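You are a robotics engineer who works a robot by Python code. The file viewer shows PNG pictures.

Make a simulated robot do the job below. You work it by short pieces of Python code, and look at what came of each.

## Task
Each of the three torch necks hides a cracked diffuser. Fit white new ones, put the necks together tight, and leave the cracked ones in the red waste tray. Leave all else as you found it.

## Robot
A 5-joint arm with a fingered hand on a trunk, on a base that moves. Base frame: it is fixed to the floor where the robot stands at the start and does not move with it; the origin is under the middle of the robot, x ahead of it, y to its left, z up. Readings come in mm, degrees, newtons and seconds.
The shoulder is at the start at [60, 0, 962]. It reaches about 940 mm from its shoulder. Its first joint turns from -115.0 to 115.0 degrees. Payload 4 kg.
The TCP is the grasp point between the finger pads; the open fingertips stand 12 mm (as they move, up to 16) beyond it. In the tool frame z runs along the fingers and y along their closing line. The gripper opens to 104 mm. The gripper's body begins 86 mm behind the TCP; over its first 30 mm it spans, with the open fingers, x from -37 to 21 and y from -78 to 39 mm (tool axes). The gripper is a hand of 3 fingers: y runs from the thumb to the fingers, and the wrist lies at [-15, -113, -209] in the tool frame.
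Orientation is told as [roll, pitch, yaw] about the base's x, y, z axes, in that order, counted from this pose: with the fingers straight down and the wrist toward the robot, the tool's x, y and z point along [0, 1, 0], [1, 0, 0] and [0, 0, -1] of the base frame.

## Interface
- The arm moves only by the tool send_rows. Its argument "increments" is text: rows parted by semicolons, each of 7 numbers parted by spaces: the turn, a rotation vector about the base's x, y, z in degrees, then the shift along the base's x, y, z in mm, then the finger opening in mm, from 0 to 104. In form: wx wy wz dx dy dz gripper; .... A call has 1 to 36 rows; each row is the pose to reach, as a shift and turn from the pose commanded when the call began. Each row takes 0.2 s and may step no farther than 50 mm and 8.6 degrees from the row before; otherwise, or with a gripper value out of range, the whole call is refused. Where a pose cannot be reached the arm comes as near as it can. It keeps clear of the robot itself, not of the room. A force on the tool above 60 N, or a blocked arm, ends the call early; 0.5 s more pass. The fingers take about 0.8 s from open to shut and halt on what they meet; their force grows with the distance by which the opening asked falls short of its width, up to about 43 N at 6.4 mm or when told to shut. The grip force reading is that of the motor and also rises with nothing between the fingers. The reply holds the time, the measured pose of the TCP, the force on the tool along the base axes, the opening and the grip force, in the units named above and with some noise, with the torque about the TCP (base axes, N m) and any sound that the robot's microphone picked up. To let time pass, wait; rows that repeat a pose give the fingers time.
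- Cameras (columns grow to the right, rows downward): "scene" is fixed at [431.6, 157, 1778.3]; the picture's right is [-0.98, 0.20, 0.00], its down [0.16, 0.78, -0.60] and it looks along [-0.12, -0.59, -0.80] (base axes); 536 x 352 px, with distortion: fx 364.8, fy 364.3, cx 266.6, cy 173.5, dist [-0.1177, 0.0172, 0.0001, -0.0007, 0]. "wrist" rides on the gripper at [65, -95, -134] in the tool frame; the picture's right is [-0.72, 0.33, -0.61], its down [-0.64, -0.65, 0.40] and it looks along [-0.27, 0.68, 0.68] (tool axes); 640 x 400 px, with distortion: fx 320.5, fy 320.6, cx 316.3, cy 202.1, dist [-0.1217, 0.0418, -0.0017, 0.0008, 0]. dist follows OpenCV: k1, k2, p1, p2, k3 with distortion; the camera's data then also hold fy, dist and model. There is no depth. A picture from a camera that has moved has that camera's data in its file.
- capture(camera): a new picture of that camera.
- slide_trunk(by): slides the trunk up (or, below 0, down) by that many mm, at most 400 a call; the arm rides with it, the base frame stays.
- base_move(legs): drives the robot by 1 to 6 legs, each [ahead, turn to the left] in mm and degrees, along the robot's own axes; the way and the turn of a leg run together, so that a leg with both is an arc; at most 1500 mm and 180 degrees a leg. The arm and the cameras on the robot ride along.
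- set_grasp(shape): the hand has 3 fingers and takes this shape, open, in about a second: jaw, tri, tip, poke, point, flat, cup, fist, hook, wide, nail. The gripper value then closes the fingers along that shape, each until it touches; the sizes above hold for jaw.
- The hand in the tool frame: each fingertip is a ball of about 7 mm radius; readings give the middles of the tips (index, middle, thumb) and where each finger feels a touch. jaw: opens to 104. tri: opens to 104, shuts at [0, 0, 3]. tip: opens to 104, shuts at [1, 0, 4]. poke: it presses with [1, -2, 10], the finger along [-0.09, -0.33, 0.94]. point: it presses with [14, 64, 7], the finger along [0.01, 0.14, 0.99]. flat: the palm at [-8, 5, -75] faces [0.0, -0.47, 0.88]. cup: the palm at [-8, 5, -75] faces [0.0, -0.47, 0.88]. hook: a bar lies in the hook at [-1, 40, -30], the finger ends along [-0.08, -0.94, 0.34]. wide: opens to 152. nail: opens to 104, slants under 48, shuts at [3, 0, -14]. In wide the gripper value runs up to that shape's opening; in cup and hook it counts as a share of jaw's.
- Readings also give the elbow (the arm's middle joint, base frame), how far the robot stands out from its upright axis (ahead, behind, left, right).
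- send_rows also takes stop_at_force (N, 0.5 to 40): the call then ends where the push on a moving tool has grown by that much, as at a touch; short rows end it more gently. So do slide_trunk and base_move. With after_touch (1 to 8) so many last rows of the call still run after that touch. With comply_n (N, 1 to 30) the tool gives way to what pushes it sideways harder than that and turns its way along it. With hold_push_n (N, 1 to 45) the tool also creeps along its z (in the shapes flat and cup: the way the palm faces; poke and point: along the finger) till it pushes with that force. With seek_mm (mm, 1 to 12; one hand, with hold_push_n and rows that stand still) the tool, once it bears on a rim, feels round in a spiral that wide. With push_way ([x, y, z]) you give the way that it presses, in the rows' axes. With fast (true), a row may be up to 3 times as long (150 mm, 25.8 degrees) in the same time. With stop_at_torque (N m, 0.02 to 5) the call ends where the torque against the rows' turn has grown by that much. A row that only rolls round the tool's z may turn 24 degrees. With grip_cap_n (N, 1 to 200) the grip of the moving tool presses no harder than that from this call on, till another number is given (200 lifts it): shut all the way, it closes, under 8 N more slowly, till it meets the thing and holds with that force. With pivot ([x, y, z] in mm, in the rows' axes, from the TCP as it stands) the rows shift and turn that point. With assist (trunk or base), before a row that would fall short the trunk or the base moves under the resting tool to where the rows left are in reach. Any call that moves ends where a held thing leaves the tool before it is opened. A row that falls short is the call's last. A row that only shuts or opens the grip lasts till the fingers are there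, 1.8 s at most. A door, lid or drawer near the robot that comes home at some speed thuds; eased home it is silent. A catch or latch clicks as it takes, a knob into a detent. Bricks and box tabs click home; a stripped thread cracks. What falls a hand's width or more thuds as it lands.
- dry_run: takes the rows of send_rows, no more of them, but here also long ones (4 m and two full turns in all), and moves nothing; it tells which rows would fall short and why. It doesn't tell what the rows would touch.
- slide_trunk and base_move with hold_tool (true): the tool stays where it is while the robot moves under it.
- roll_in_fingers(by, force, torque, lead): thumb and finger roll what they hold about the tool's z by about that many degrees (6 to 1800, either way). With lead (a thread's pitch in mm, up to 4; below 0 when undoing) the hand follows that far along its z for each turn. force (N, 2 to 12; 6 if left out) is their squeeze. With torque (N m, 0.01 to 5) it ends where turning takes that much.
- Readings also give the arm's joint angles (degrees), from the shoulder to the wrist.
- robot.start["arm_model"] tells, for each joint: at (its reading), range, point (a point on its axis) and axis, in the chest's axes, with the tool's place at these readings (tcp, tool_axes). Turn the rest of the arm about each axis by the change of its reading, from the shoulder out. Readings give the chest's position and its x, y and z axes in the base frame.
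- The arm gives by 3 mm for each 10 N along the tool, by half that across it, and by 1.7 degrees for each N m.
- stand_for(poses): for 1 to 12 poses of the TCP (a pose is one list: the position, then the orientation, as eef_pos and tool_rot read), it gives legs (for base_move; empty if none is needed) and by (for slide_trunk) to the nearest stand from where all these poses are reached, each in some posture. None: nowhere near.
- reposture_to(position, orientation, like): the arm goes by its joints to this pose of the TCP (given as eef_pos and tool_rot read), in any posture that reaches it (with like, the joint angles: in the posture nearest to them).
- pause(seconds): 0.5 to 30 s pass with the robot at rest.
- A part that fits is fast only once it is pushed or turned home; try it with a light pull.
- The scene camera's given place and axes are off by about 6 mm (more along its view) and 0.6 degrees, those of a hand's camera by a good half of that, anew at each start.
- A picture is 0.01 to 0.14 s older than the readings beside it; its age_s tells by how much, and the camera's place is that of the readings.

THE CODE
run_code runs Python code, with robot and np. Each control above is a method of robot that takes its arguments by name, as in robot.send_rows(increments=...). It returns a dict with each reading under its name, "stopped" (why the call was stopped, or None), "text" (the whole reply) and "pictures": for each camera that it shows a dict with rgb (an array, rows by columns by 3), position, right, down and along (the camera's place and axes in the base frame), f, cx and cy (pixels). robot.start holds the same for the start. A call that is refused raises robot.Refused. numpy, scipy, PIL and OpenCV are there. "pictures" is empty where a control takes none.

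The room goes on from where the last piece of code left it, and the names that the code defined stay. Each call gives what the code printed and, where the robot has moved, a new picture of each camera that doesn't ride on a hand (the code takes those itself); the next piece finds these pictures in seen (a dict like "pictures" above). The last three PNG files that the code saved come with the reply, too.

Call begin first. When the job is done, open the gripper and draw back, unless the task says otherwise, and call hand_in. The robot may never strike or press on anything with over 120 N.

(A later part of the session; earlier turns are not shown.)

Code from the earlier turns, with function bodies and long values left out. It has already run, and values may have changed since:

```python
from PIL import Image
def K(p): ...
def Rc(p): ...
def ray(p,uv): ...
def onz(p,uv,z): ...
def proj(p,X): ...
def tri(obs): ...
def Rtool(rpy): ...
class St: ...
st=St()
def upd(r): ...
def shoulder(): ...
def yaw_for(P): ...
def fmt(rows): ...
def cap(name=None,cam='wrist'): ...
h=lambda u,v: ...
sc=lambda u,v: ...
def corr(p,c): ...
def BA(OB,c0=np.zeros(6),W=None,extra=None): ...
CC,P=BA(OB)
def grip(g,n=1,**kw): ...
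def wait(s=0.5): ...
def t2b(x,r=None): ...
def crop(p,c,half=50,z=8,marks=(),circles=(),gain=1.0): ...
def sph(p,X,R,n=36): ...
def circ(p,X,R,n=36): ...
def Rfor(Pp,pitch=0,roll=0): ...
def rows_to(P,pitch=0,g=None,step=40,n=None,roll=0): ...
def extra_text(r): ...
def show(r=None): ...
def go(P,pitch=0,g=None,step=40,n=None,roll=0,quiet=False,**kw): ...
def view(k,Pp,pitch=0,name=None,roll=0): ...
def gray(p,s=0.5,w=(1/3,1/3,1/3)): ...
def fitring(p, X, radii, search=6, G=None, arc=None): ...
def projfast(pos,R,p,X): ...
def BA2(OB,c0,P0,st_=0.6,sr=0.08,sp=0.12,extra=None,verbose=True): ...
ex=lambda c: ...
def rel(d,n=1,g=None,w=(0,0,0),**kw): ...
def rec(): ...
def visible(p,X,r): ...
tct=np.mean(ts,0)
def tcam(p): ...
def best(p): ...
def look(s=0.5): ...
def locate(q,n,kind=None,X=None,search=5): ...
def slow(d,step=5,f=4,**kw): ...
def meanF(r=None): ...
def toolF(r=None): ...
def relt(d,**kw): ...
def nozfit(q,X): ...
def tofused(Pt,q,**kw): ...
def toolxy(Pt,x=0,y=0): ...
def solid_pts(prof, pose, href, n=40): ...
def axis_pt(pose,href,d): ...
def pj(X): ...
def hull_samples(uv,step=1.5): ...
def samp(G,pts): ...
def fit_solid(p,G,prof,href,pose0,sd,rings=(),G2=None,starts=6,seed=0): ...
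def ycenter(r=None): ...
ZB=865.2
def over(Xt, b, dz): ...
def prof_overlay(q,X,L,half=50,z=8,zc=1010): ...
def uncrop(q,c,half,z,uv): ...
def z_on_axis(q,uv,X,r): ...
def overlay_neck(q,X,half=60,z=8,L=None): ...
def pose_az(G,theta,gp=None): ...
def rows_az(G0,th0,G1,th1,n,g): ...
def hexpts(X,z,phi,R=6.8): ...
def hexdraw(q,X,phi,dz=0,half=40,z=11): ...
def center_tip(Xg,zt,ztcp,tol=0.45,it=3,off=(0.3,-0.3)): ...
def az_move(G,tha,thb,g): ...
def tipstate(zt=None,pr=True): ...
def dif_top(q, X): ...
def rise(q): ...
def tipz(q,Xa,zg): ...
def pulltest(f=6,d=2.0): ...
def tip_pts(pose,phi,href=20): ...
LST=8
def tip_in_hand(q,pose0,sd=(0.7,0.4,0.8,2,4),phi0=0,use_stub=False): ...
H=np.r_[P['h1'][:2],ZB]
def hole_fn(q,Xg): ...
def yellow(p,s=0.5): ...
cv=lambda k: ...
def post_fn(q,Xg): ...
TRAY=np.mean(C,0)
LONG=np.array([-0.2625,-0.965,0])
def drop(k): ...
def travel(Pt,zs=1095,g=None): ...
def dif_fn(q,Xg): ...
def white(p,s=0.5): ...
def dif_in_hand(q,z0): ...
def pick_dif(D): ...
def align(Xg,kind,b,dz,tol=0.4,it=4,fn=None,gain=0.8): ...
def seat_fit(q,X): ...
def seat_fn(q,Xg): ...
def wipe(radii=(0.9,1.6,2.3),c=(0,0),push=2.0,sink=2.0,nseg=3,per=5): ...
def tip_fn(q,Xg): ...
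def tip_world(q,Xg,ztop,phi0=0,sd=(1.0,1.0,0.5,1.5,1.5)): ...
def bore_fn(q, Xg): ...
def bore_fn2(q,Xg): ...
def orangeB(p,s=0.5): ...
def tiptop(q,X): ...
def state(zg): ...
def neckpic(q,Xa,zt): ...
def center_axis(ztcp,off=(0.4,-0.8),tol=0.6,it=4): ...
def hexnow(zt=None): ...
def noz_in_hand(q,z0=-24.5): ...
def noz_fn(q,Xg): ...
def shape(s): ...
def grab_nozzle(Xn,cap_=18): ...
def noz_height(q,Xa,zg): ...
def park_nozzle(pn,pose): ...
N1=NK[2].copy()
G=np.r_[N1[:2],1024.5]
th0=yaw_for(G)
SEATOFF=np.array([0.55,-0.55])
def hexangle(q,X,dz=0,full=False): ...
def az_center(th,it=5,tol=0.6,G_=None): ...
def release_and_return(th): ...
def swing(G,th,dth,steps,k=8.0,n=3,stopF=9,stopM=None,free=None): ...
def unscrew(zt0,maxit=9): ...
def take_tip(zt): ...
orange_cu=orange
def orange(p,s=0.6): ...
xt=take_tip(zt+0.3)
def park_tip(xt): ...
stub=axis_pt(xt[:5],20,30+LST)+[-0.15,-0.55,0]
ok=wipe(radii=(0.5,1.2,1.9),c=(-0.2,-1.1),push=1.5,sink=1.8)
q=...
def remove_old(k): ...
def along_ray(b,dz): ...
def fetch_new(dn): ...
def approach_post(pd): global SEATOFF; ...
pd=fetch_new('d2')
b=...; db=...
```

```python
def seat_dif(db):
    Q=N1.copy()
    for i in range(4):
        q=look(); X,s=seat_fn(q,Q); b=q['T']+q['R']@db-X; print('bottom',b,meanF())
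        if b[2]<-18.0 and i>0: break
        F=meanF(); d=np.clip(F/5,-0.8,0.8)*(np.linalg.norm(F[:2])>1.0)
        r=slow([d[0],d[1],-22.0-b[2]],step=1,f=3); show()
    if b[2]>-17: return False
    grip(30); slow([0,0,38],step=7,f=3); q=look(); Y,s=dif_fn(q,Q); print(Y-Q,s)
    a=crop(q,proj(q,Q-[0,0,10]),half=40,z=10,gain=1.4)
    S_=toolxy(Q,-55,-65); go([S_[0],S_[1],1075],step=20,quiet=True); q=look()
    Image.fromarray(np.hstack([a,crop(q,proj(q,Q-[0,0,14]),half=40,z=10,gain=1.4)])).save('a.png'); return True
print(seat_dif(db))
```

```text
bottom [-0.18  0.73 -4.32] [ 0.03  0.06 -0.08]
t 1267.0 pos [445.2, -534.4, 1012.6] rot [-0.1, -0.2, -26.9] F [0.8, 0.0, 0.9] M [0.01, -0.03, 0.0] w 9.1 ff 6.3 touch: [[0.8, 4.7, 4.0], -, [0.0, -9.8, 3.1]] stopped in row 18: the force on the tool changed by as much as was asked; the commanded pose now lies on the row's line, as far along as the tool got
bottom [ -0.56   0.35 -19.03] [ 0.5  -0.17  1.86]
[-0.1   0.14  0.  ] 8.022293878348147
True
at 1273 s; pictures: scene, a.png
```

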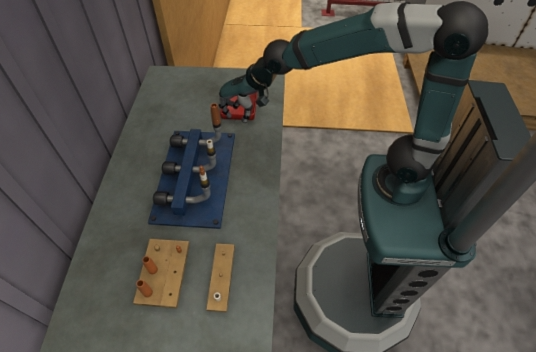

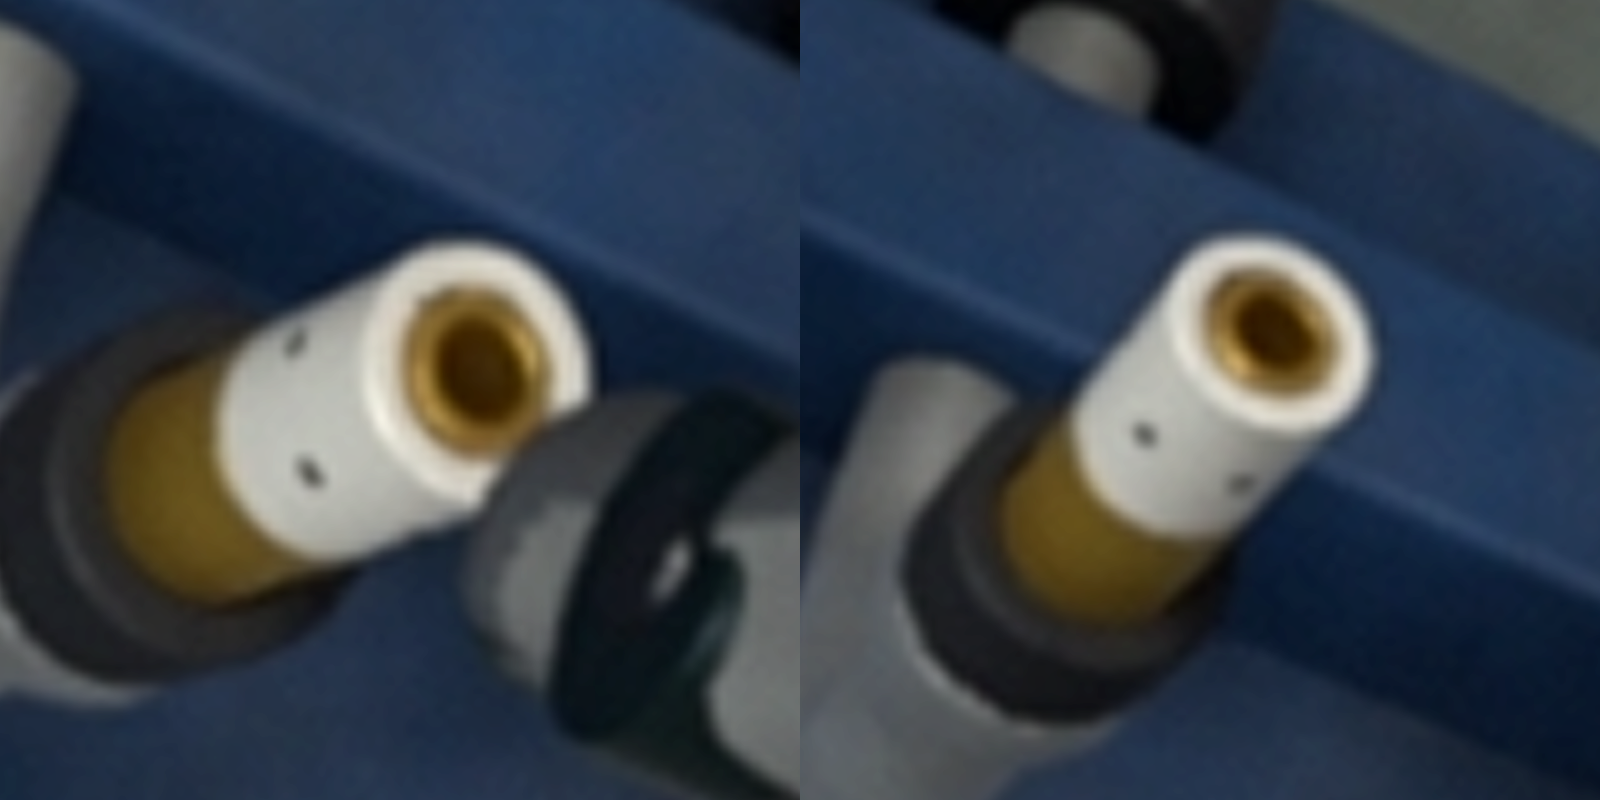

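```python
orange_mix=orange
def fetch_tip():
    global orange
    travel(H+[0,0,55],zs=1090,g=27); orange=orange_cu
    q=look(); x,im=tip_world(q,H,ZB+30); Xh=q['T']+q['R']@x[:3]; print('hex centre',Xh-H)
    tofused(toolxy(np.r_[Xh[:2],879.2],-0.4,0.8),q,step=6,stop_at_force=3)
    for i in range(3):
        q=look(); x,im=tip_world(q,H,ZB+30,phi0=x[5]); e=x[:2]-[0.5,-1.0]
        if np.hypot(*e)<0.8 or i==2: break
        relt([e[0]*0.9,e[1]*0.9,0])
    orange=orange_mix
    grip(0,grip_cap_n=9); wait(1.0); show(); print(st.r['fingertips'],toolF())
    r=slow([0,0,20],step=2,f=3); show(); return x
def insert_tip(x):
    global SEATOFF
    Q=N1.copy(); stub=axis_pt(x[:5],20,30+LST)
    travel(over(Q,stub,19),zs=1090)
    q=look(); t=st.r['touch']; y=(t[0][1]+t[2][1])/2
    xt,im=tip_in_hand(q,[0.6,y,x[2],0,0],phi0=0,sd=(0.7,0.4,0.4,2,3)); stub=axis_pt(xt[:5],20,30+LST)+[-0.1,-0.55,0]
    q,X,e=align(Q,'q',stub,18,fn=bore_fn2,it=1,tol=0.7)
    Xa,s=seat_fit(q,Q); SEATOFF=(X-Xa)[:2]; print('seat off',SEATOFF,s)
    slow([e[0],e[1],e[2]+4.5],step=3,f=2)
    q,X,e=align(Q,'q',stub,4,fn=seat_fn,it=5,tol=0.45)
    a=crop(q,proj(q,Q),half=38,z=11,gain=1.3,circles=[(circ(q,X,3.1),(0,255,0))])
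    r=slow([0,0,-14],step=1,f=2); show(); q=look(); X,s=seat_fn(q,Q); b=q['T']+q['R']@stub-X; print('stub end',b,toolF())
    Image.fromarray(im).save('b.png')
    Image.fromarray(np.hstack([a,crop(q,proj(q,Q),half=38,z=11,gain=1.3,circles=[(circ(q,X,3.1),(0,255,0))])])).save('a.png'); return stub,b
x=fetch_tip(); stub,b=insert_tip(x)
```

```text
t 1279.2 pos [569.7, -299.3, 921.5] rot [-0.1, 0.0, 0.0] F [-0.3, -0.1, 0.9] M [-0.01, -0.01, -0.01] w 27.8 ff 0.0
pose [ 0.87  0.24 46.95 -1.37 -0.86 -3.4 ] scores [-1086, -1086, -1086, -1085] top [ 1.17 -0.24 26.96] stub end [ 0.6   0.67 64.95]
hex centre [0.02 0.59 9.49]
pose [-0.38 -0.9   3.87 -0.31 -1.72 -5.83] scores [-1039, -1039, -1039, -1039] top [  0.23  -1.01 -16.12] stub end [-0.92 -0.81 21.86]
pose [ 0.43 -0.51  3.23  0.2  -1.56 -4.12] scores [-1067, -1066, -1066, -1066] top [  0.98  -0.44 -16.77] stub end [-0.06 -0.58 21.22]
t 1285.5 pos [570.9, -298.0, 877.7] rot [-0.1, 0.0, 0.0] F [-0.1, -0.3, 0.3] M [0.0, 0.0, -0.04] w 8.4 ff 8.9 mean force: [0.13, 0.04, -0.16] touch: [[0.6, 5.0, 3.9], -, [0.8, -6.7, 3.0]]
[[1.0, 9.0, 3.4], [-8.8, -3.5, -56.8], [0.9, -11.2, 2.5]] [0.04 0.13 0.16]
t 1288.0 pos [569.7, -298.7, 899.7] rot [-0.1, 0.0, 0.0] F [0.6, 0.2, -0.8] M [-0.04, -0.01, -0.04] w 9.1 ff 8.9 touch: [[0.6, 4.9, 5.2], -, [1.5, -6.1, 3.0]]
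t 1293.6 pos [442.7, -534.3, 1055.0] rot [-0.2, -0.3, -26.7] F [-0.1, 0.7, -0.1] M [0.01, -0.02, 0.04] w 9.1 ff 8.7 touch: [[0.5, 4.7, 3.3], -, [1.5, -6.1, 3.4]]
pose [ 1.17  0.09  3.16  0.03 -0.11  0.82] scores [-1115, -1115, -1115, -1112] top [  1.21   0.1  -16.84] stub end [ 1.13  0.08 21.16]
target-part [ -1.52   0.24 -19.07] score 4.7 X-Xg [-1.34  0.17  0.  ]
target-part [ -0.42  -0.21 -18.77] score 4.6 X-Xg [-0.52 -0.12  0.  ]
seat off [ 0.4  -0.51] 2.7980231119906898
target-part [ 0.18  0.35 -4.65] score 2.8 X-Xg [-0.03 -0.1   0.  ]
t 1299.8 pos [443.2, -534.3, 1031.6] rot [0.3, 0.4, -27.3] F [1.5, -1.0, -0.2] M [0.0, -0.01, 0.0] w 9.0 ff 9.7 touch: [[0.7, 5.8, 3.2], -, [1.4, -6.4, 2.1]] stopped in row 9: the force on the tool changed by as much as was asked; the commanded pose now lies on the row's line, as far along as the tool got
stub end [ 0.4  -0.36 -4.18] [0.04 2.01 0.49]
at 1300 s; pictures: scene, b.png, a.png
```

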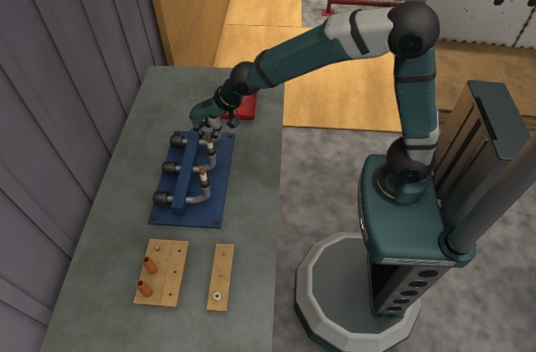

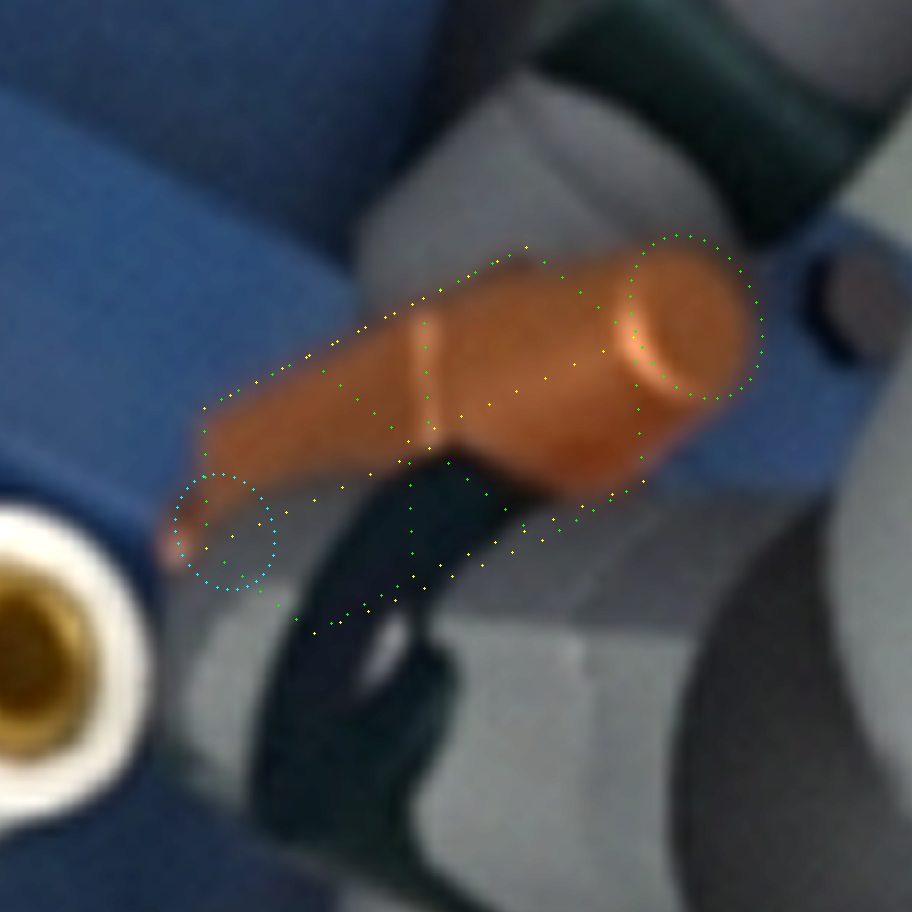

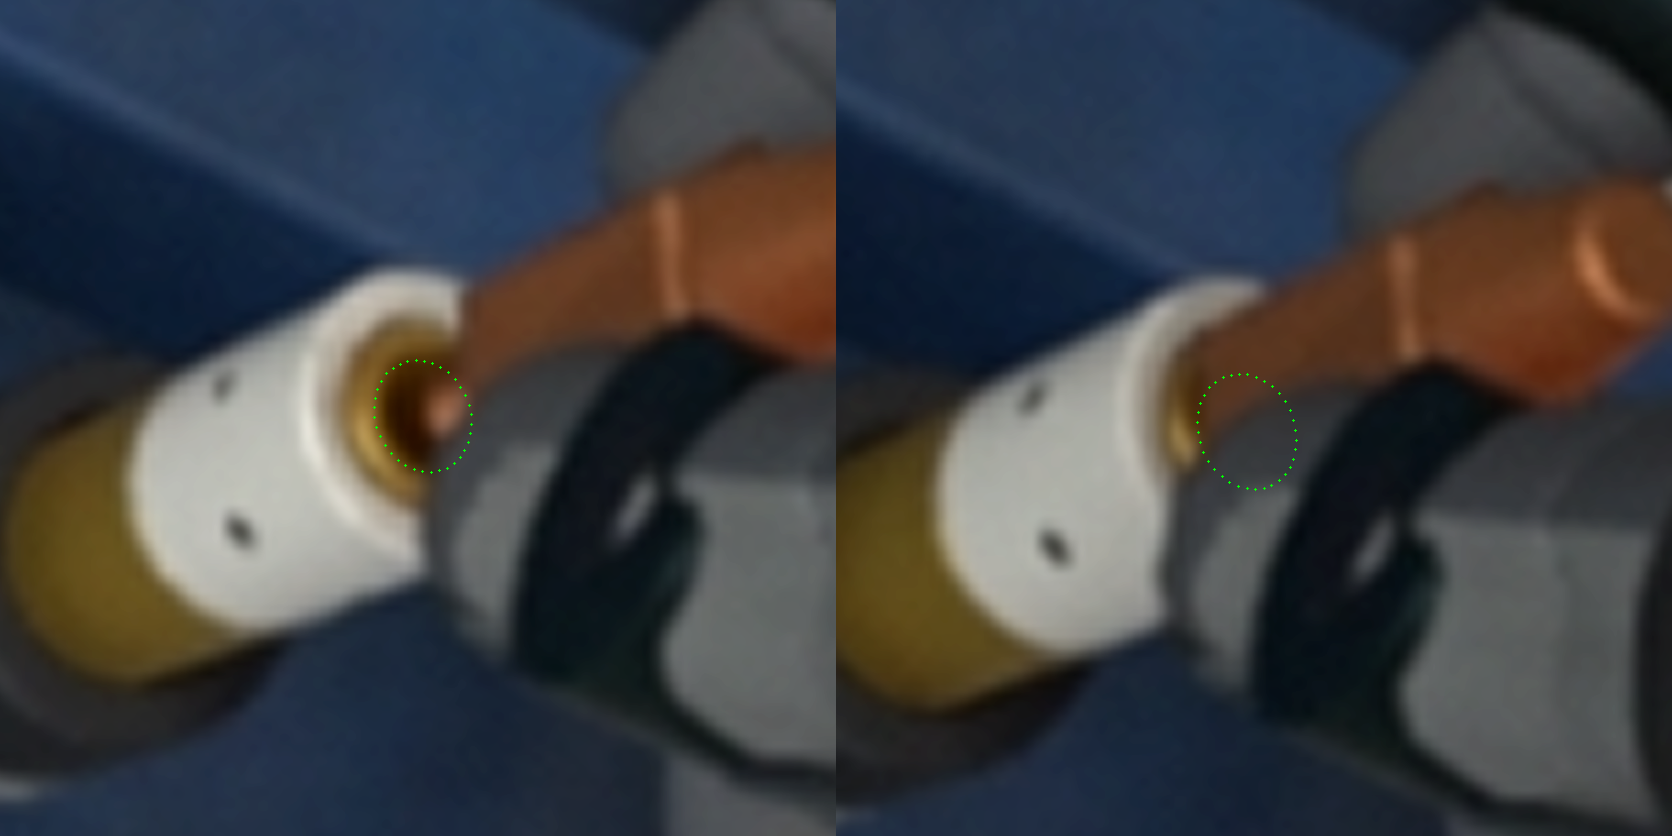

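```python
import inspect
rel([0.7,-0.4,0]); wait(); show()
r=upd(robot.send_rows(increments=fmt([[0,0,0,0,0,0,0]]*5),hold_push_n=2)); show()
grip(26); show()
q,Xa,zt=state(1048.5)
Image.fromarray(neckpic(q,Xa,zt)).save('a.png')
```

```text
t 1301.0 pos [443.2, -534.3, 1031.6] rot [0.3, 0.4, -27.3] F [1.6, -0.4, -0.3] M [-0.04, -0.02, 0.03] w 9.0 ff 9.1 mean force: [1.61, -0.4, -0.83] touch: [[1.0, 5.1, 3.2], -, [2.1, -5.1, 1.8]]
t 1302.2 pos [443.5, -534.1, 1031.1] rot [0.3, 0.3, -27.3] F [-0.4, -1.7, 2.4] M [-0.01, -0.01, 0.0] w 9.0 ff 8.7 mean force: [-0.06, -1.98, 1.5] touch: [[0.0, 5.4, 4.4], -, [1.0, -6.3, 3.2]]
t 1303.5 pos [443.8, -534.5, 1028.9] rot [0.3, 0.4, -27.3] F [0.2, -0.4, 0.1] M [-0.01, 0.0, -0.01] w 26.8 ff 0.0 mean force: [-0.19, -0.49, 0.93]
axis [ 442.86 -533.31] in tool [ 0.59 -1.19] tip z 1047.67 lat -0.06 scores 2.8 4.2 TCP z 1029.9
at 1304 s; pictures: scene, a.png
```

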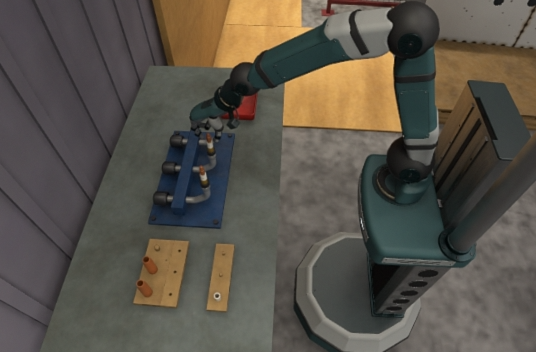

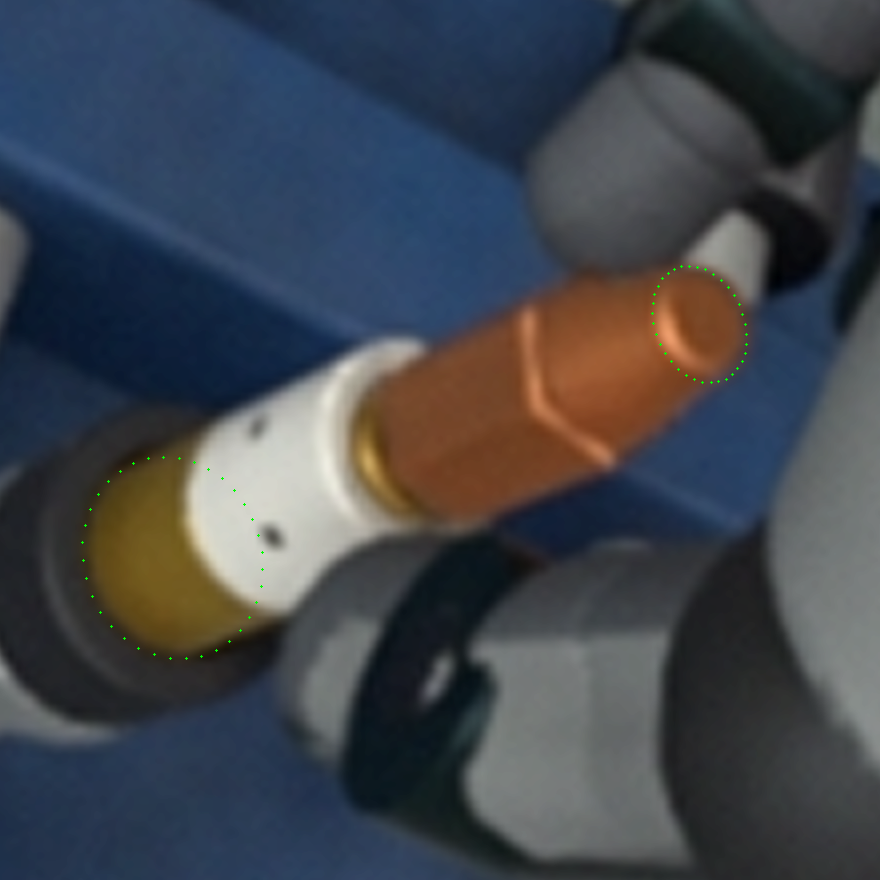

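```python
center_axis(1046.0,it=3); grip(24); q,Xa,zt=state(1048.0); zb=zt
for i in range(3):
    r=upd(robot.roll_in_fingers(by=220,force=9)); print(extra_text(r)[-3:],meanF())
    grip(24); q,Xa,zt=state(zt-0.6); print('   sunk',round(zb-zt,2))
    e=q['R'].T@(Xa-q['T'])
    if np.hypot(e[0]-0.4,e[1]+0.8)>1.2 or q['T'][2]>zt-0.5: center_axis(zt-2.2,it=2); q,Xa,zt=state(zt)
Image.fromarray(neckpic(q,Xa,zt)).save('a.png')
```

```text
target-part [ -0.36   0.37 -15.17] score 2.8 X-Xg [-0.78  0.2   0.  ]
target-part [  0.59  -0.78 -31.66] score 2.7 X-Xg [-0.42  0.81  0.  ]
target-part [ -0.37  -0.55 -31.8 ] score 2.7 X-Xg [-0.87  0.44  0.  ]
target-part [  0.86   0.12 -31.48] score 2.7 X-Xg [-0.59  0.96  0.  ]
axis [ 443.02 -532.6 ] in tool [ 1.02 -0.32] tip z 1047.55 lat -0.07 scores 2.7 4.8 TCP z 1046.1
['mean force: [0.71, -0.95, 0.38]', 'fingers rolled: 220.0', 'strokes: 5'] [ 0.71 -0.95  0.38]
axis [ 442.76 -532.65] in tool [ 0.79 -0.85] tip z 1046.92 lat 0.15 scores 2.8 4.8 TCP z 1046.3
   sunk 0.64
['fingers rolled: 119.0', 'strokes: 2', 'stopped: it turns too hard, or the strokes slip, at about 0.03 N m'] [ 0.53 -0.33  0.03]
axis [ 442.96 -533.59] in tool [0.07 0.48] tip z 1046.74 lat -0.01 scores 2.8 4.7 TCP z 1047.5
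   sunk 0.81
target-part [  1.23  -0.94 -32.91] score 2.8 X-Xg [-0.59  0.09  0.  ]
target-part [ -0.51  -0.04 -30.28] score 2.8 X-Xg [-0.42  0.25  0.  ]
axis [ 443.36 -533.36] in tool [ 0.04 -0.99] tip z 1047.07 lat 0.09 scores 2.7 4.8 TCP z 1044.9
['mean force: [-0.28, 0.26, 0.41]', 'fingers rolled: 222.0', 'strokes: 6'] [-0.28  0.26  0.41]
axis [ 443.28 -533.39] in tool [ 0.01 -1.07] tip z 1046.21 lat 0.13 scores 2.7 4.8 TCP z 1044.9
   sunk 1.35
at 1356 s; pictures: scene, a.png
```

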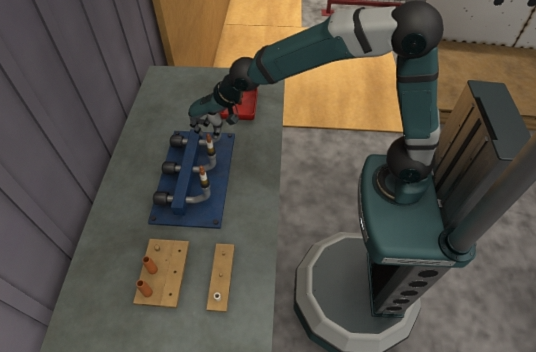

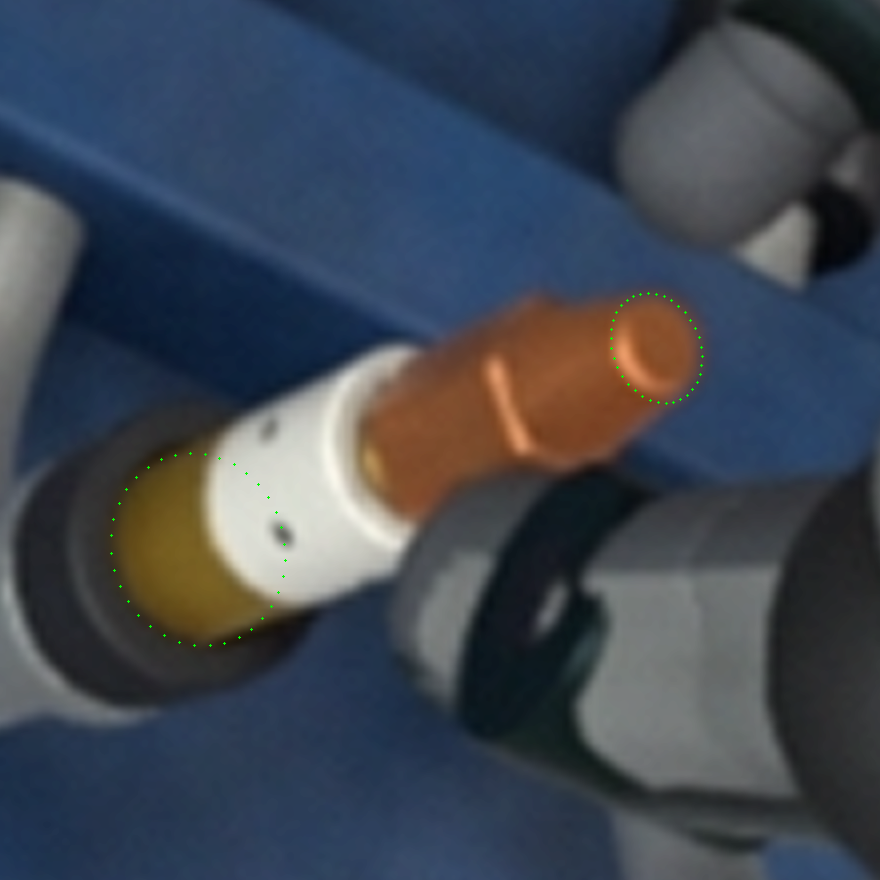

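```python
def screw_in(zt,zb,maxit=6):
    for i in range(maxit):
        q,Xa,zt=state(zt); e=q['R'].T@(Xa-q['T'])
        if np.hypot(e[0]-0.4,e[1]+0.8)>1.2 or q['T'][2]>zt-1.0: center_axis(zt-2.4,it=2); q,Xa,zt=state(zt)
        z0=zt
        r=upd(robot.roll_in_fingers(by=240,force=9)); tx=extra_text(r)[-3:]; print(tx,meanF())
        grip(24); q,Xa,zt=state(zt-0.6); print('   sunk',round(zb-zt,2))
        if zb-zt>2.6 and (z0-zt<0.25): break
    return q,Xa,zt
q,Xa,zt=screw_in(zt,zb)
Image.fromarray(neckpic(q,Xa,zt)).save('a.png')
```

```text
axis [ 443.28 -533.33] in tool [ 0.06 -1.1 ] tip z 1046.27 lat 0.1 scores 2.8 4.8 TCP z 1044.9
['mean force: [0.29, -0.33, -0.01]', 'fingers rolled: 241.0', 'strokes: 5'] [ 0.29 -0.33 -0.01]
axis [ 443.29 -533.4 ] in tool [ 0.01 -1.05] tip z 1045.53 lat 0.11 scores 2.7 4.8 TCP z 1044.9
   sunk 2.03
axis [ 443.33 -533.46] in tool [-0.03 -0.99] tip z 1045.36 lat 0.06 scores 2.7 4.8 TCP z 1044.9
target-part [ -0.49  -0.11 -30.24] score 2.8 X-Xg [-0.3   0.18  0.  ]
axis [ 443.38 -533.4 ] in tool [ 0.05 -0.98] tip z 1045.43 lat 0.07 scores 2.8 4.8 TCP z 1044.9
['mean force: [0.35, -0.25, 0.43]', 'fingers rolled: 247.0', 'strokes: 6'] [ 0.35 -0.25  0.43]
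axis [ 443.3  -533.47] in tool [-0.05 -1.01] tip z 1044.59 lat 0.1 scores 2.8 4.8 TCP z 1044.9
   sunk 2.96
axis [ 443.29 -533.41] in tool [-0.   -1.05] tip z 1044.68 lat 0.1 scores 2.8 4.8 TCP z 1044.9
target-part [ -0.41  -0.1  -30.24] score 2.7 X-Xg [-0.22  0.19  0.  ]
target-part [ -0.43   0.42 -26.39] score 2.8 X-Xg [0.2  0.84 0.  ]
target-part [ -0.44   0.31 -26.39] score 2.8 X-Xg [0.19 0.72 0.  ]
axis [ 443.81 -532.77] in tool [ 0.68 -1.38] tip z 1044.42 lat -0.17 scores 2.8 4.8 TCP z 1041.1
['fingers rolled: 158.0', 'strokes: 4', 'stopped: it turns too hard, or the strokes slip, at about 0.06 N m'] [ 1.82 -0.78  0.45]
axis [ 443.87 -532.9 ] in tool [ 0.91 -0.91] tip z 1043.85 lat -0.03 scores 2.7 4.8 TCP z 1041.0
   sunk 3.71
axis [ 443.88 -532.82] in tool [ 0.99 -0.94] tip z 1043.89 lat -0.07 scores 2.7 4.8 TCP z 1041.0
['fingers rolled: 56.0', 'strokes: 2', 'stopped: it turns too hard, or the strokes slip, at about 0.07 N m'] [ 0.   -0.13  0.14]
axis [ 443.96 -532.77] in tool [ 1.07 -0.89] tip z 1043.94 lat -0.18 scores 2.7 4.8 TCP z 1041.0
   sunk 3.62
at 1414 s; pictures: scene, a.png
```

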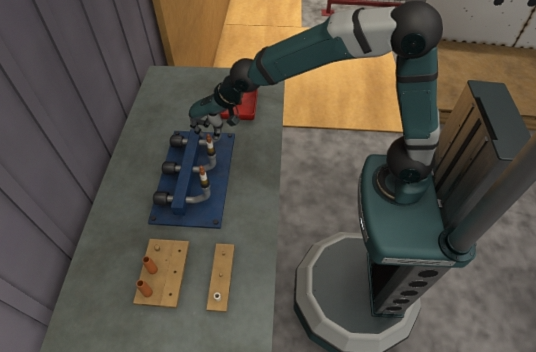

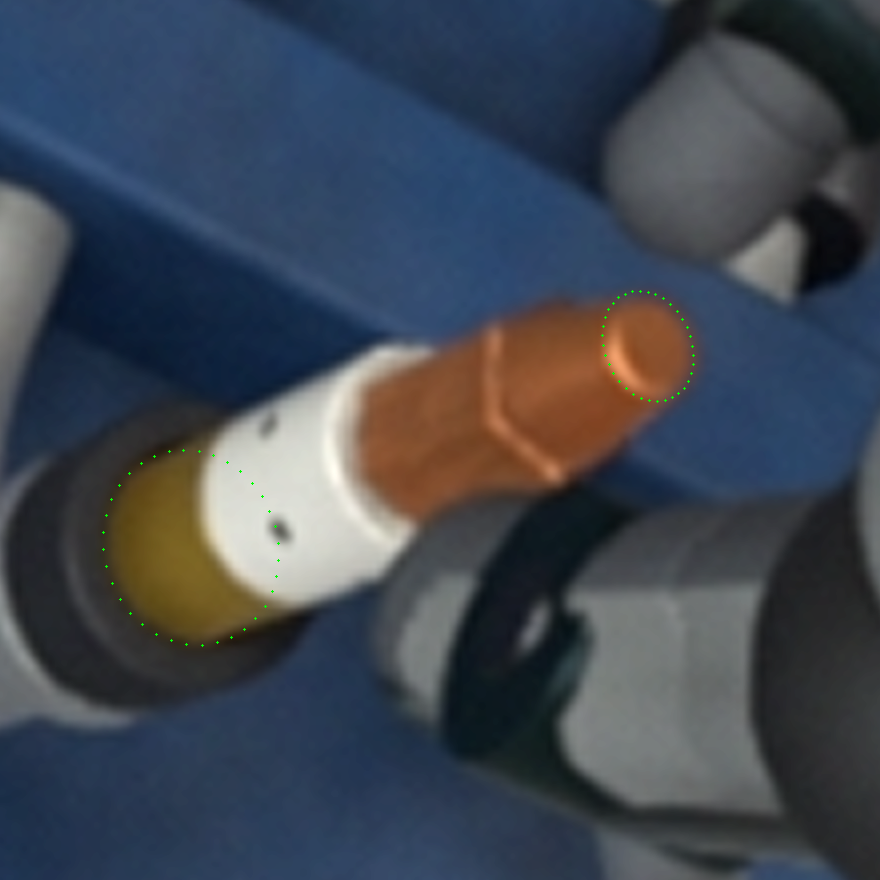

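```python
grip(28); q=look()
T0,R0,b0=pose_az(G,th0); print(T0,b0)
tofused(T0,q,step=5,stop_at_force=3); show()
q,Xc,phi=hexnow()
Image.fromarray(hexdraw(q,Xc,phi)).save('a.png')
```

```text
[ 444.04 -533.83 1028.  ] 0.0554019983669476
t 1415.4 pos [442.6, -536.7, 1039.3] rot [1.6, -0.3, -29.5] F [-0.2, 0.5, 0.2] M [0.0, 0.02, -0.01] w 28.9 ff 0.1 out of reach, approached as far as the arm can: row 1 (row 1: the arm can't take that pose from this posture; short by 3.0 mm and 4.0 degrees)
phi 16.0 alpha -17.0 36 in tool [ 2.81 -0.51 -4.77]
at 1416 s; pictures: scene, a.png
```

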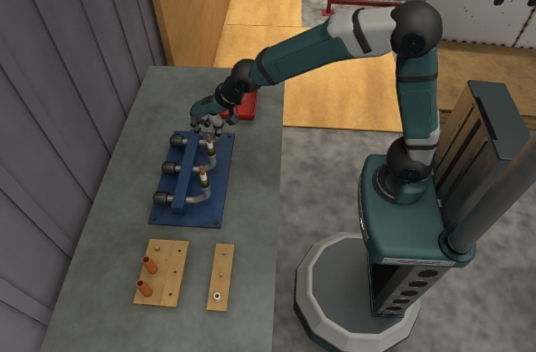

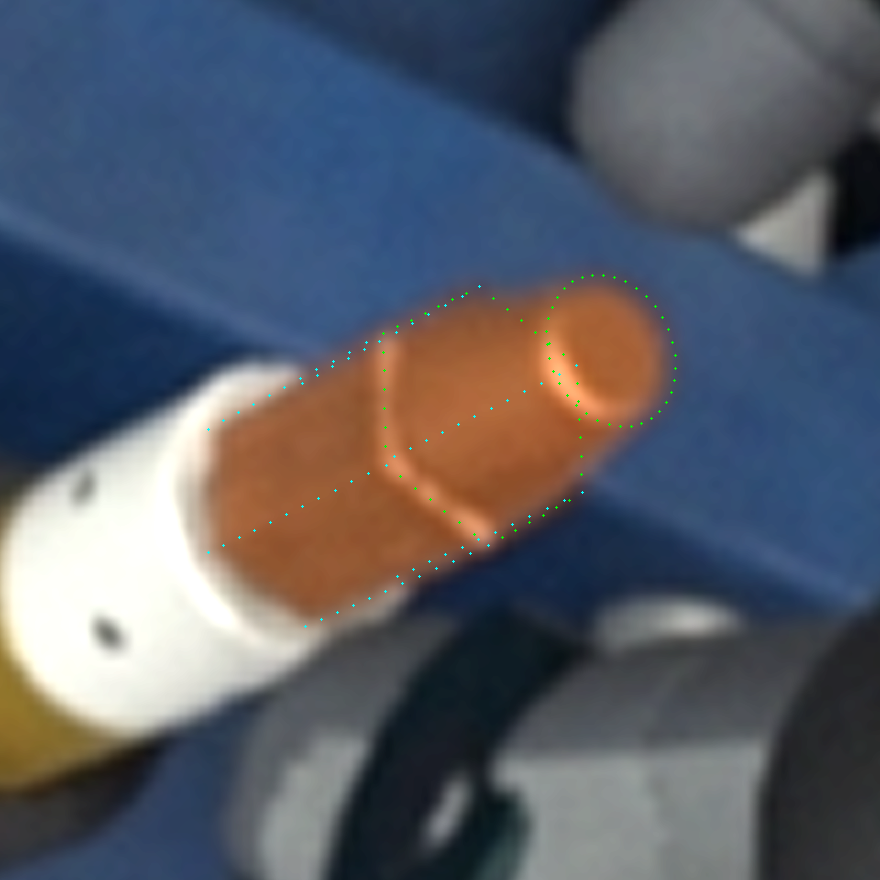

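```python
q=look(); show(); print(st.r['joint angles'])
tofused(np.r_[T0[:2],q['T'][2]],q,step=5,stop_at_force=3); show()
q=look(); tofused(T0,q,step=5,stop_at_force=3); show()
q,Xc,phi=hexnow()
Image.fromarray(hexdraw(q,Xc,phi)).save('a.png')
```

```text
t 1416.4 pos [442.3, -536.7, 1039.2] rot [1.5, -0.1, -29.4] F [-0.7, 0.1, 0.9] M [-0.01, 0.01, -0.04] w 28.9 ff 0.0 mean force: [-0.21, 0.13, -0.03]
[11.4, 9.6, 0.0, 115.4, 0.0, 17.9, 2.5]
t 1417.2 pos [442.3, -536.7, 1039.1] rot [1.5, -0.1, -29.4] F [0.0, 0.2, -0.3] M [0.03, 0.0, 0.02] w 28.9 ff 0.0 out of reach, approached as far as the arm can: row 1 (row 1: the arm can't take that pose from this posture; short by 3.0 mm and 5.0 degrees)
t 1418.3 pos [442.6, -538.0, 1033.1] rot [2.1, 0.1, -30.5] F [-1.2, -0.1, 0.3] M [0.01, 0.03, -0.03] w 28.9 ff 0.1 out of reach, approached as far as the arm can: row 2 (row 2: the arm can't take that pose from this posture; short by 5.0 mm and 3.0 degrees)
phi 16.0 alpha -17.0 36 in tool [ 4.03 -1.4  -9.92]
at 1419 s; pictures: scene, a.png
```

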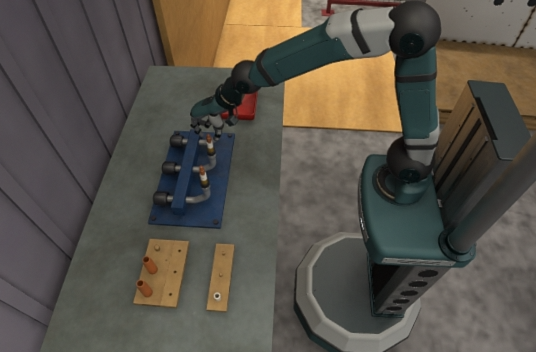

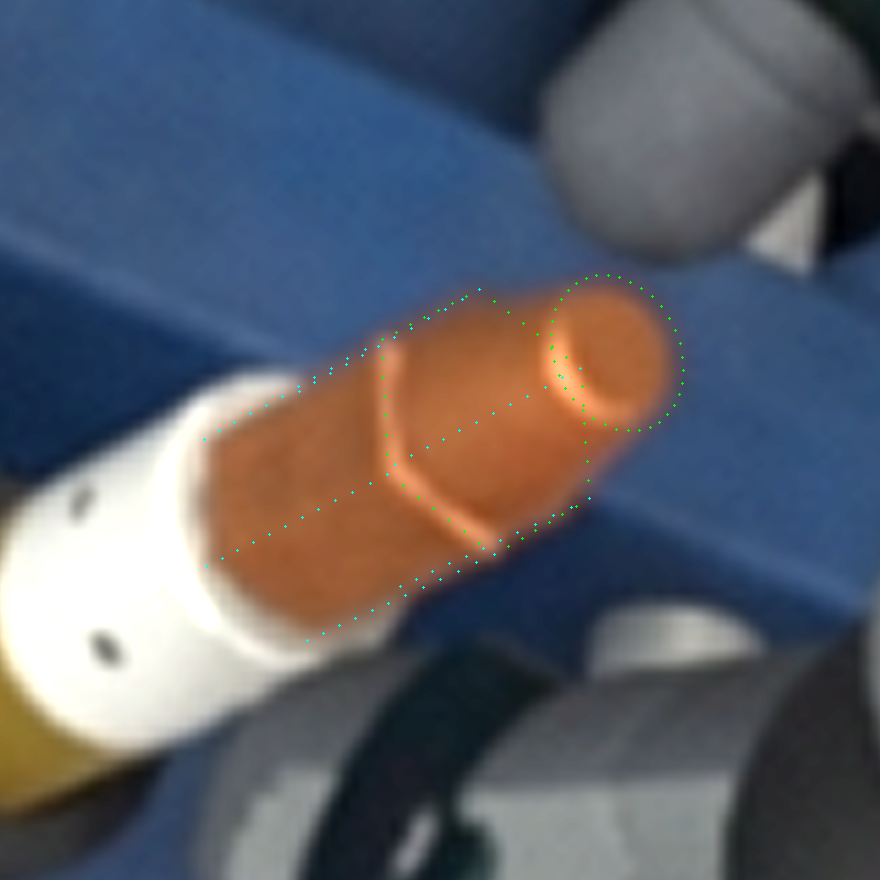

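```python
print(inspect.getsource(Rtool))
import types
for nm,f in list(globals().items()):
    if isinstance(f,types.FunctionType) and f.__module__==Rtool.__module__:
        names=set(f.__code__.co_names)
        for c in f.__code__.co_consts:
            if isinstance(c,types.CodeType): names|=set(c.co_names)
        hit=names&{'R0','T0','b0','Xc','phi','zb','zt','Xa','q','r','e','i','nm','f','c','names','hit','types'}
        if hit: print(nm,hit)
```

```text
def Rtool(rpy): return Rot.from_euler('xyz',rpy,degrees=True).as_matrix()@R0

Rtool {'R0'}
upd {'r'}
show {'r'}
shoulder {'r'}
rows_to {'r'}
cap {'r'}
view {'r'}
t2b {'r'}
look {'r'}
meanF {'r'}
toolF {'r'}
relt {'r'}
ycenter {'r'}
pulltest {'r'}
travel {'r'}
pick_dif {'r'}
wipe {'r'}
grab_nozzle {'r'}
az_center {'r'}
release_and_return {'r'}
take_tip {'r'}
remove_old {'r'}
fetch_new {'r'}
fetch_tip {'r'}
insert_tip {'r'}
at 1419 s; pictures: none, as the robot has not moved
```

```python
R0=np.array([[0,1,0],[1,0,0],[0,0,-1.]])
print(robot.dry_run(increments='0 0 0 0 0 0 28')['text'][:400])
Tq,Rq,bq=pose_az(G,th0); print(Tq,bq)
q=look(); show()
tofused(np.r_[Tq[:2],q['T'][2]],q,step=2,stop_at_force=3); show()
q=look(); show()
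```

```text
every row is in reach
fingertips at the last pose, as now bent (base frame): [[461.0, -547.0, 1031.0], [434.0, -545.0, 1081.0], [424.0, -526.0, 1032.0]]
[ 444.04 -533.83 1028.  ] 0.0554019983669476
t 1419.4 pos [442.5, -538.0, 1033.3] rot [2.1, 0.1, -30.4] F [-0.3, 0.7, 1.4] M [-0.02, -0.01, 0.02] w 28.9 ff 0.1 mean force: [-0.08, -0.07, -0.1]
t 1420.9 pos [443.6, -533.8, 1033.6] rot [0.2, 0.1, -27.3] F [-0.2, -0.3, 0.9] M [0.0, 0.02, 0.0] w 28.9 ff 0.1
t 1421.4 pos [443.5, -533.7, 1033.8] rot [0.2, 0.1, -27.3] F [1.1, 0.7, 0.3] M [-0.02, -0.02, -0.02] w 28.9 ff 0.2 mean force: [0.3, -0.44, -0.22]
at 1421 s; pictures: scene
```

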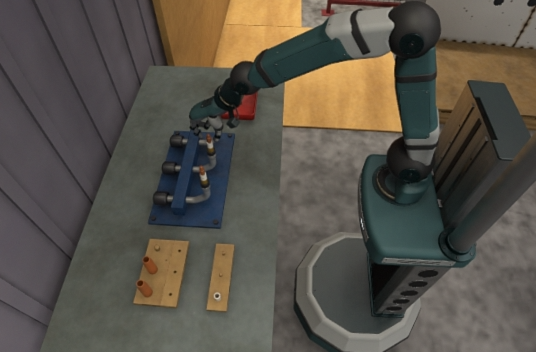

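```python
q=look(); tofused(Tq,q,step=3,stop_at_force=3); show()
q,Xc,phi=hexnow()
Image.fromarray(hexdraw(q,Xc,phi)).save('a.png')
```

```text
t 1422.6 pos [442.2, -534.8, 1030.0] rot [-0.3, -0.1, -26.6] F [-0.8, 0.9, -0.6] M [0.01, 0.03, -0.01] w 28.9 ff 0.1
phi 30.0 alpha -3.0 34 in tool [ -0.94   0.14 -13.45]
at 1423 s; pictures: scene, a.png
```

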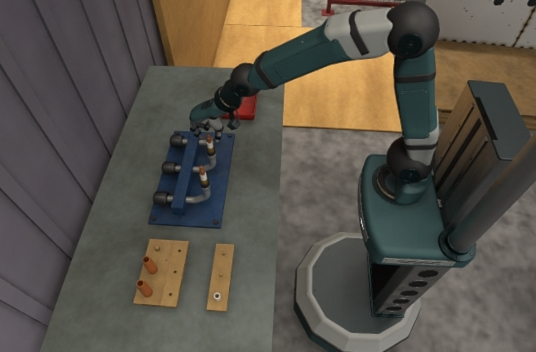

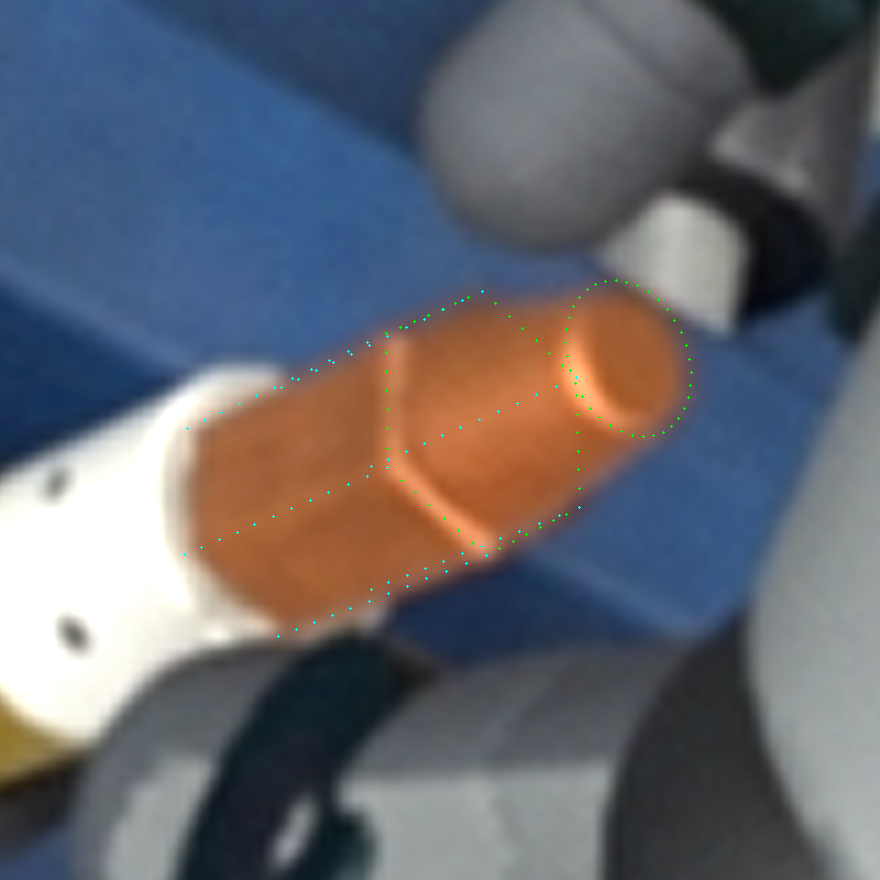

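```python
th=az_move(G,th0,th0+5,28)
q,err=az_center(th); print('err',err)
if err<0.9:
    grip(0,grip_cap_n=34); wait(); show(); print(st.r['fingertips'],toolF())
```

```text
by pose [-1.39  0.68 -0.67] by picture [-1.82  0.54] 4.1 used [-1.74  0.62] [-3.6, 0.0, -21.8]
by pose [ 1.36 -0.58 -1.94] by picture [ 0.22 -1.4 ] 3.9 used [ 0.42 -1.05] [-3.6, 0.0, -21.8]
by pose [-0.23  0.21  0.61] by picture [ 1.04 -0.99] 4.2 used [0.25 0.12] [-3.5, 0.0, -21.8]
err 0.27619084196118476
t 1428.9 pos [443.6, -533.4, 1027.3] rot [-3.5, -0.1, -21.9] F [-0.9, -0.3, 0.5] M [-0.01, -0.05, -0.04] w 6.1 ff 33.9 mean force: [-0.59, 0.35, 0.16] touch: [[1.3, 6.3, 4.5], -, [0.3, -6.1, 1.2]]
[[0.7, 10.1, 3.4], [-8.0, -3.6, -56.8], [1.1, -10.3, 2.3]] [ 0.09 -0.68 -0.17]
at 1429 s; pictures: scene
```

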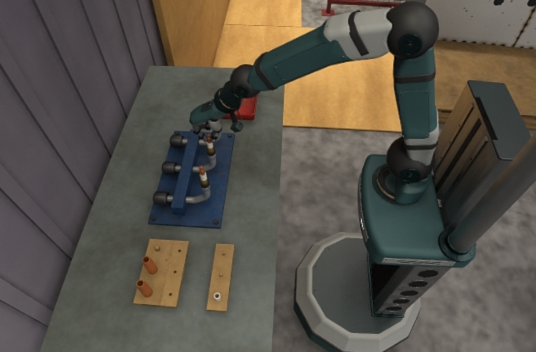

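```python
th,log=swing(G,th,-5,9,stopM=0.195)
```

```text
0 e [0.23 0.57] F [-0.09 -0.06  0.18] Mz -0.023 33.7 [ 0.7 10.1  3.4] [ 0.1 -9.6  1.8] gap 19.7 []
-5 e [0.08 0.17] F [-0.96  0.56 -0.07] Mz -0.013 34.0 [0.5 8.7 3. ] [ -0.6 -10.5   2.2] gap 19.2 []
-10 e [-0.1  -0.17] F [-0.85  3.13 -0.21] Mz 0.033 33.8 [1.9 8.9 4.9] [ -0.6 -10.5   2.2] gap 19.4 []
-15 e [-0.54 -0.72] F [-1.07  0.34  0.18] Mz 0.09 34.6 [1.1 9.2 2.9] [ -0.6 -10.5   2.2] gap 19.7 []
-20 e [-0.23 -0.26] F [-1.36  2.44  0.11] Mz 0.123 34.7 [1.1 9.2 2.9] [  0.  -10.2   1.9] gap 19.4 []
-25 e [0.33 0.31] F [-2.62  2.59  0.03] Mz 0.097 34.3 [1.1 9.2 2.9] [  0.  -10.2   1.9] gap 19.4 []
-30 e [0.38 0.3 ] F [-2.68 -0.41 -0.34] Mz 0.13 34.1 [1.1 9.2 2.9] [  0.  -10.2   1.9] gap 19.4 []
-35 e [-0.09 -0.06] F [ 0.79  1.2  -0.39] Mz 0.153 34.9 [1.3 9.  4.7] [  2.  -10.8   3.3] gap 19.8 []
-40 e [0.89 0.48] F [ 1.37  1.47 -0.11] Mz 0.137 34.1 [1.3 9.  4.7] [  1.3 -10.3   1.6] gap 19.3 []
at 1447 s; pictures: scene
```

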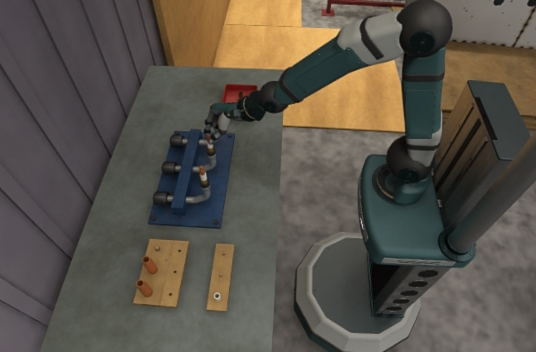

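```python
th=release_and_return(th); show()
q,Xc,phi=hexnow()
Image.fromarray(hexdraw(q,Xc,phi)).save('a.png')
```

```text
t 1449.1 pos [439.7, -535.3, 1026.9] rot [35.2, -0.2, -66.9] F [-0.8, -0.1, 0.3] M [0.01, -0.01, -0.01] w 29.8 ff 0.2 mean force: [0.26, 0.32, -1.42]
t 1451.5 pos [441.9, -533.3, 1027.6] rot [-0.1, -0.3, -26.8] F [0.2, 0.6, 0.3] M [0.0, 0.04, -0.01] w 29.8 ff 0.1
phi 2.0 alpha 29.0 20 in tool [ -0.25   1.   -15.95]
at 1452 s; pictures: scene, a.png
```

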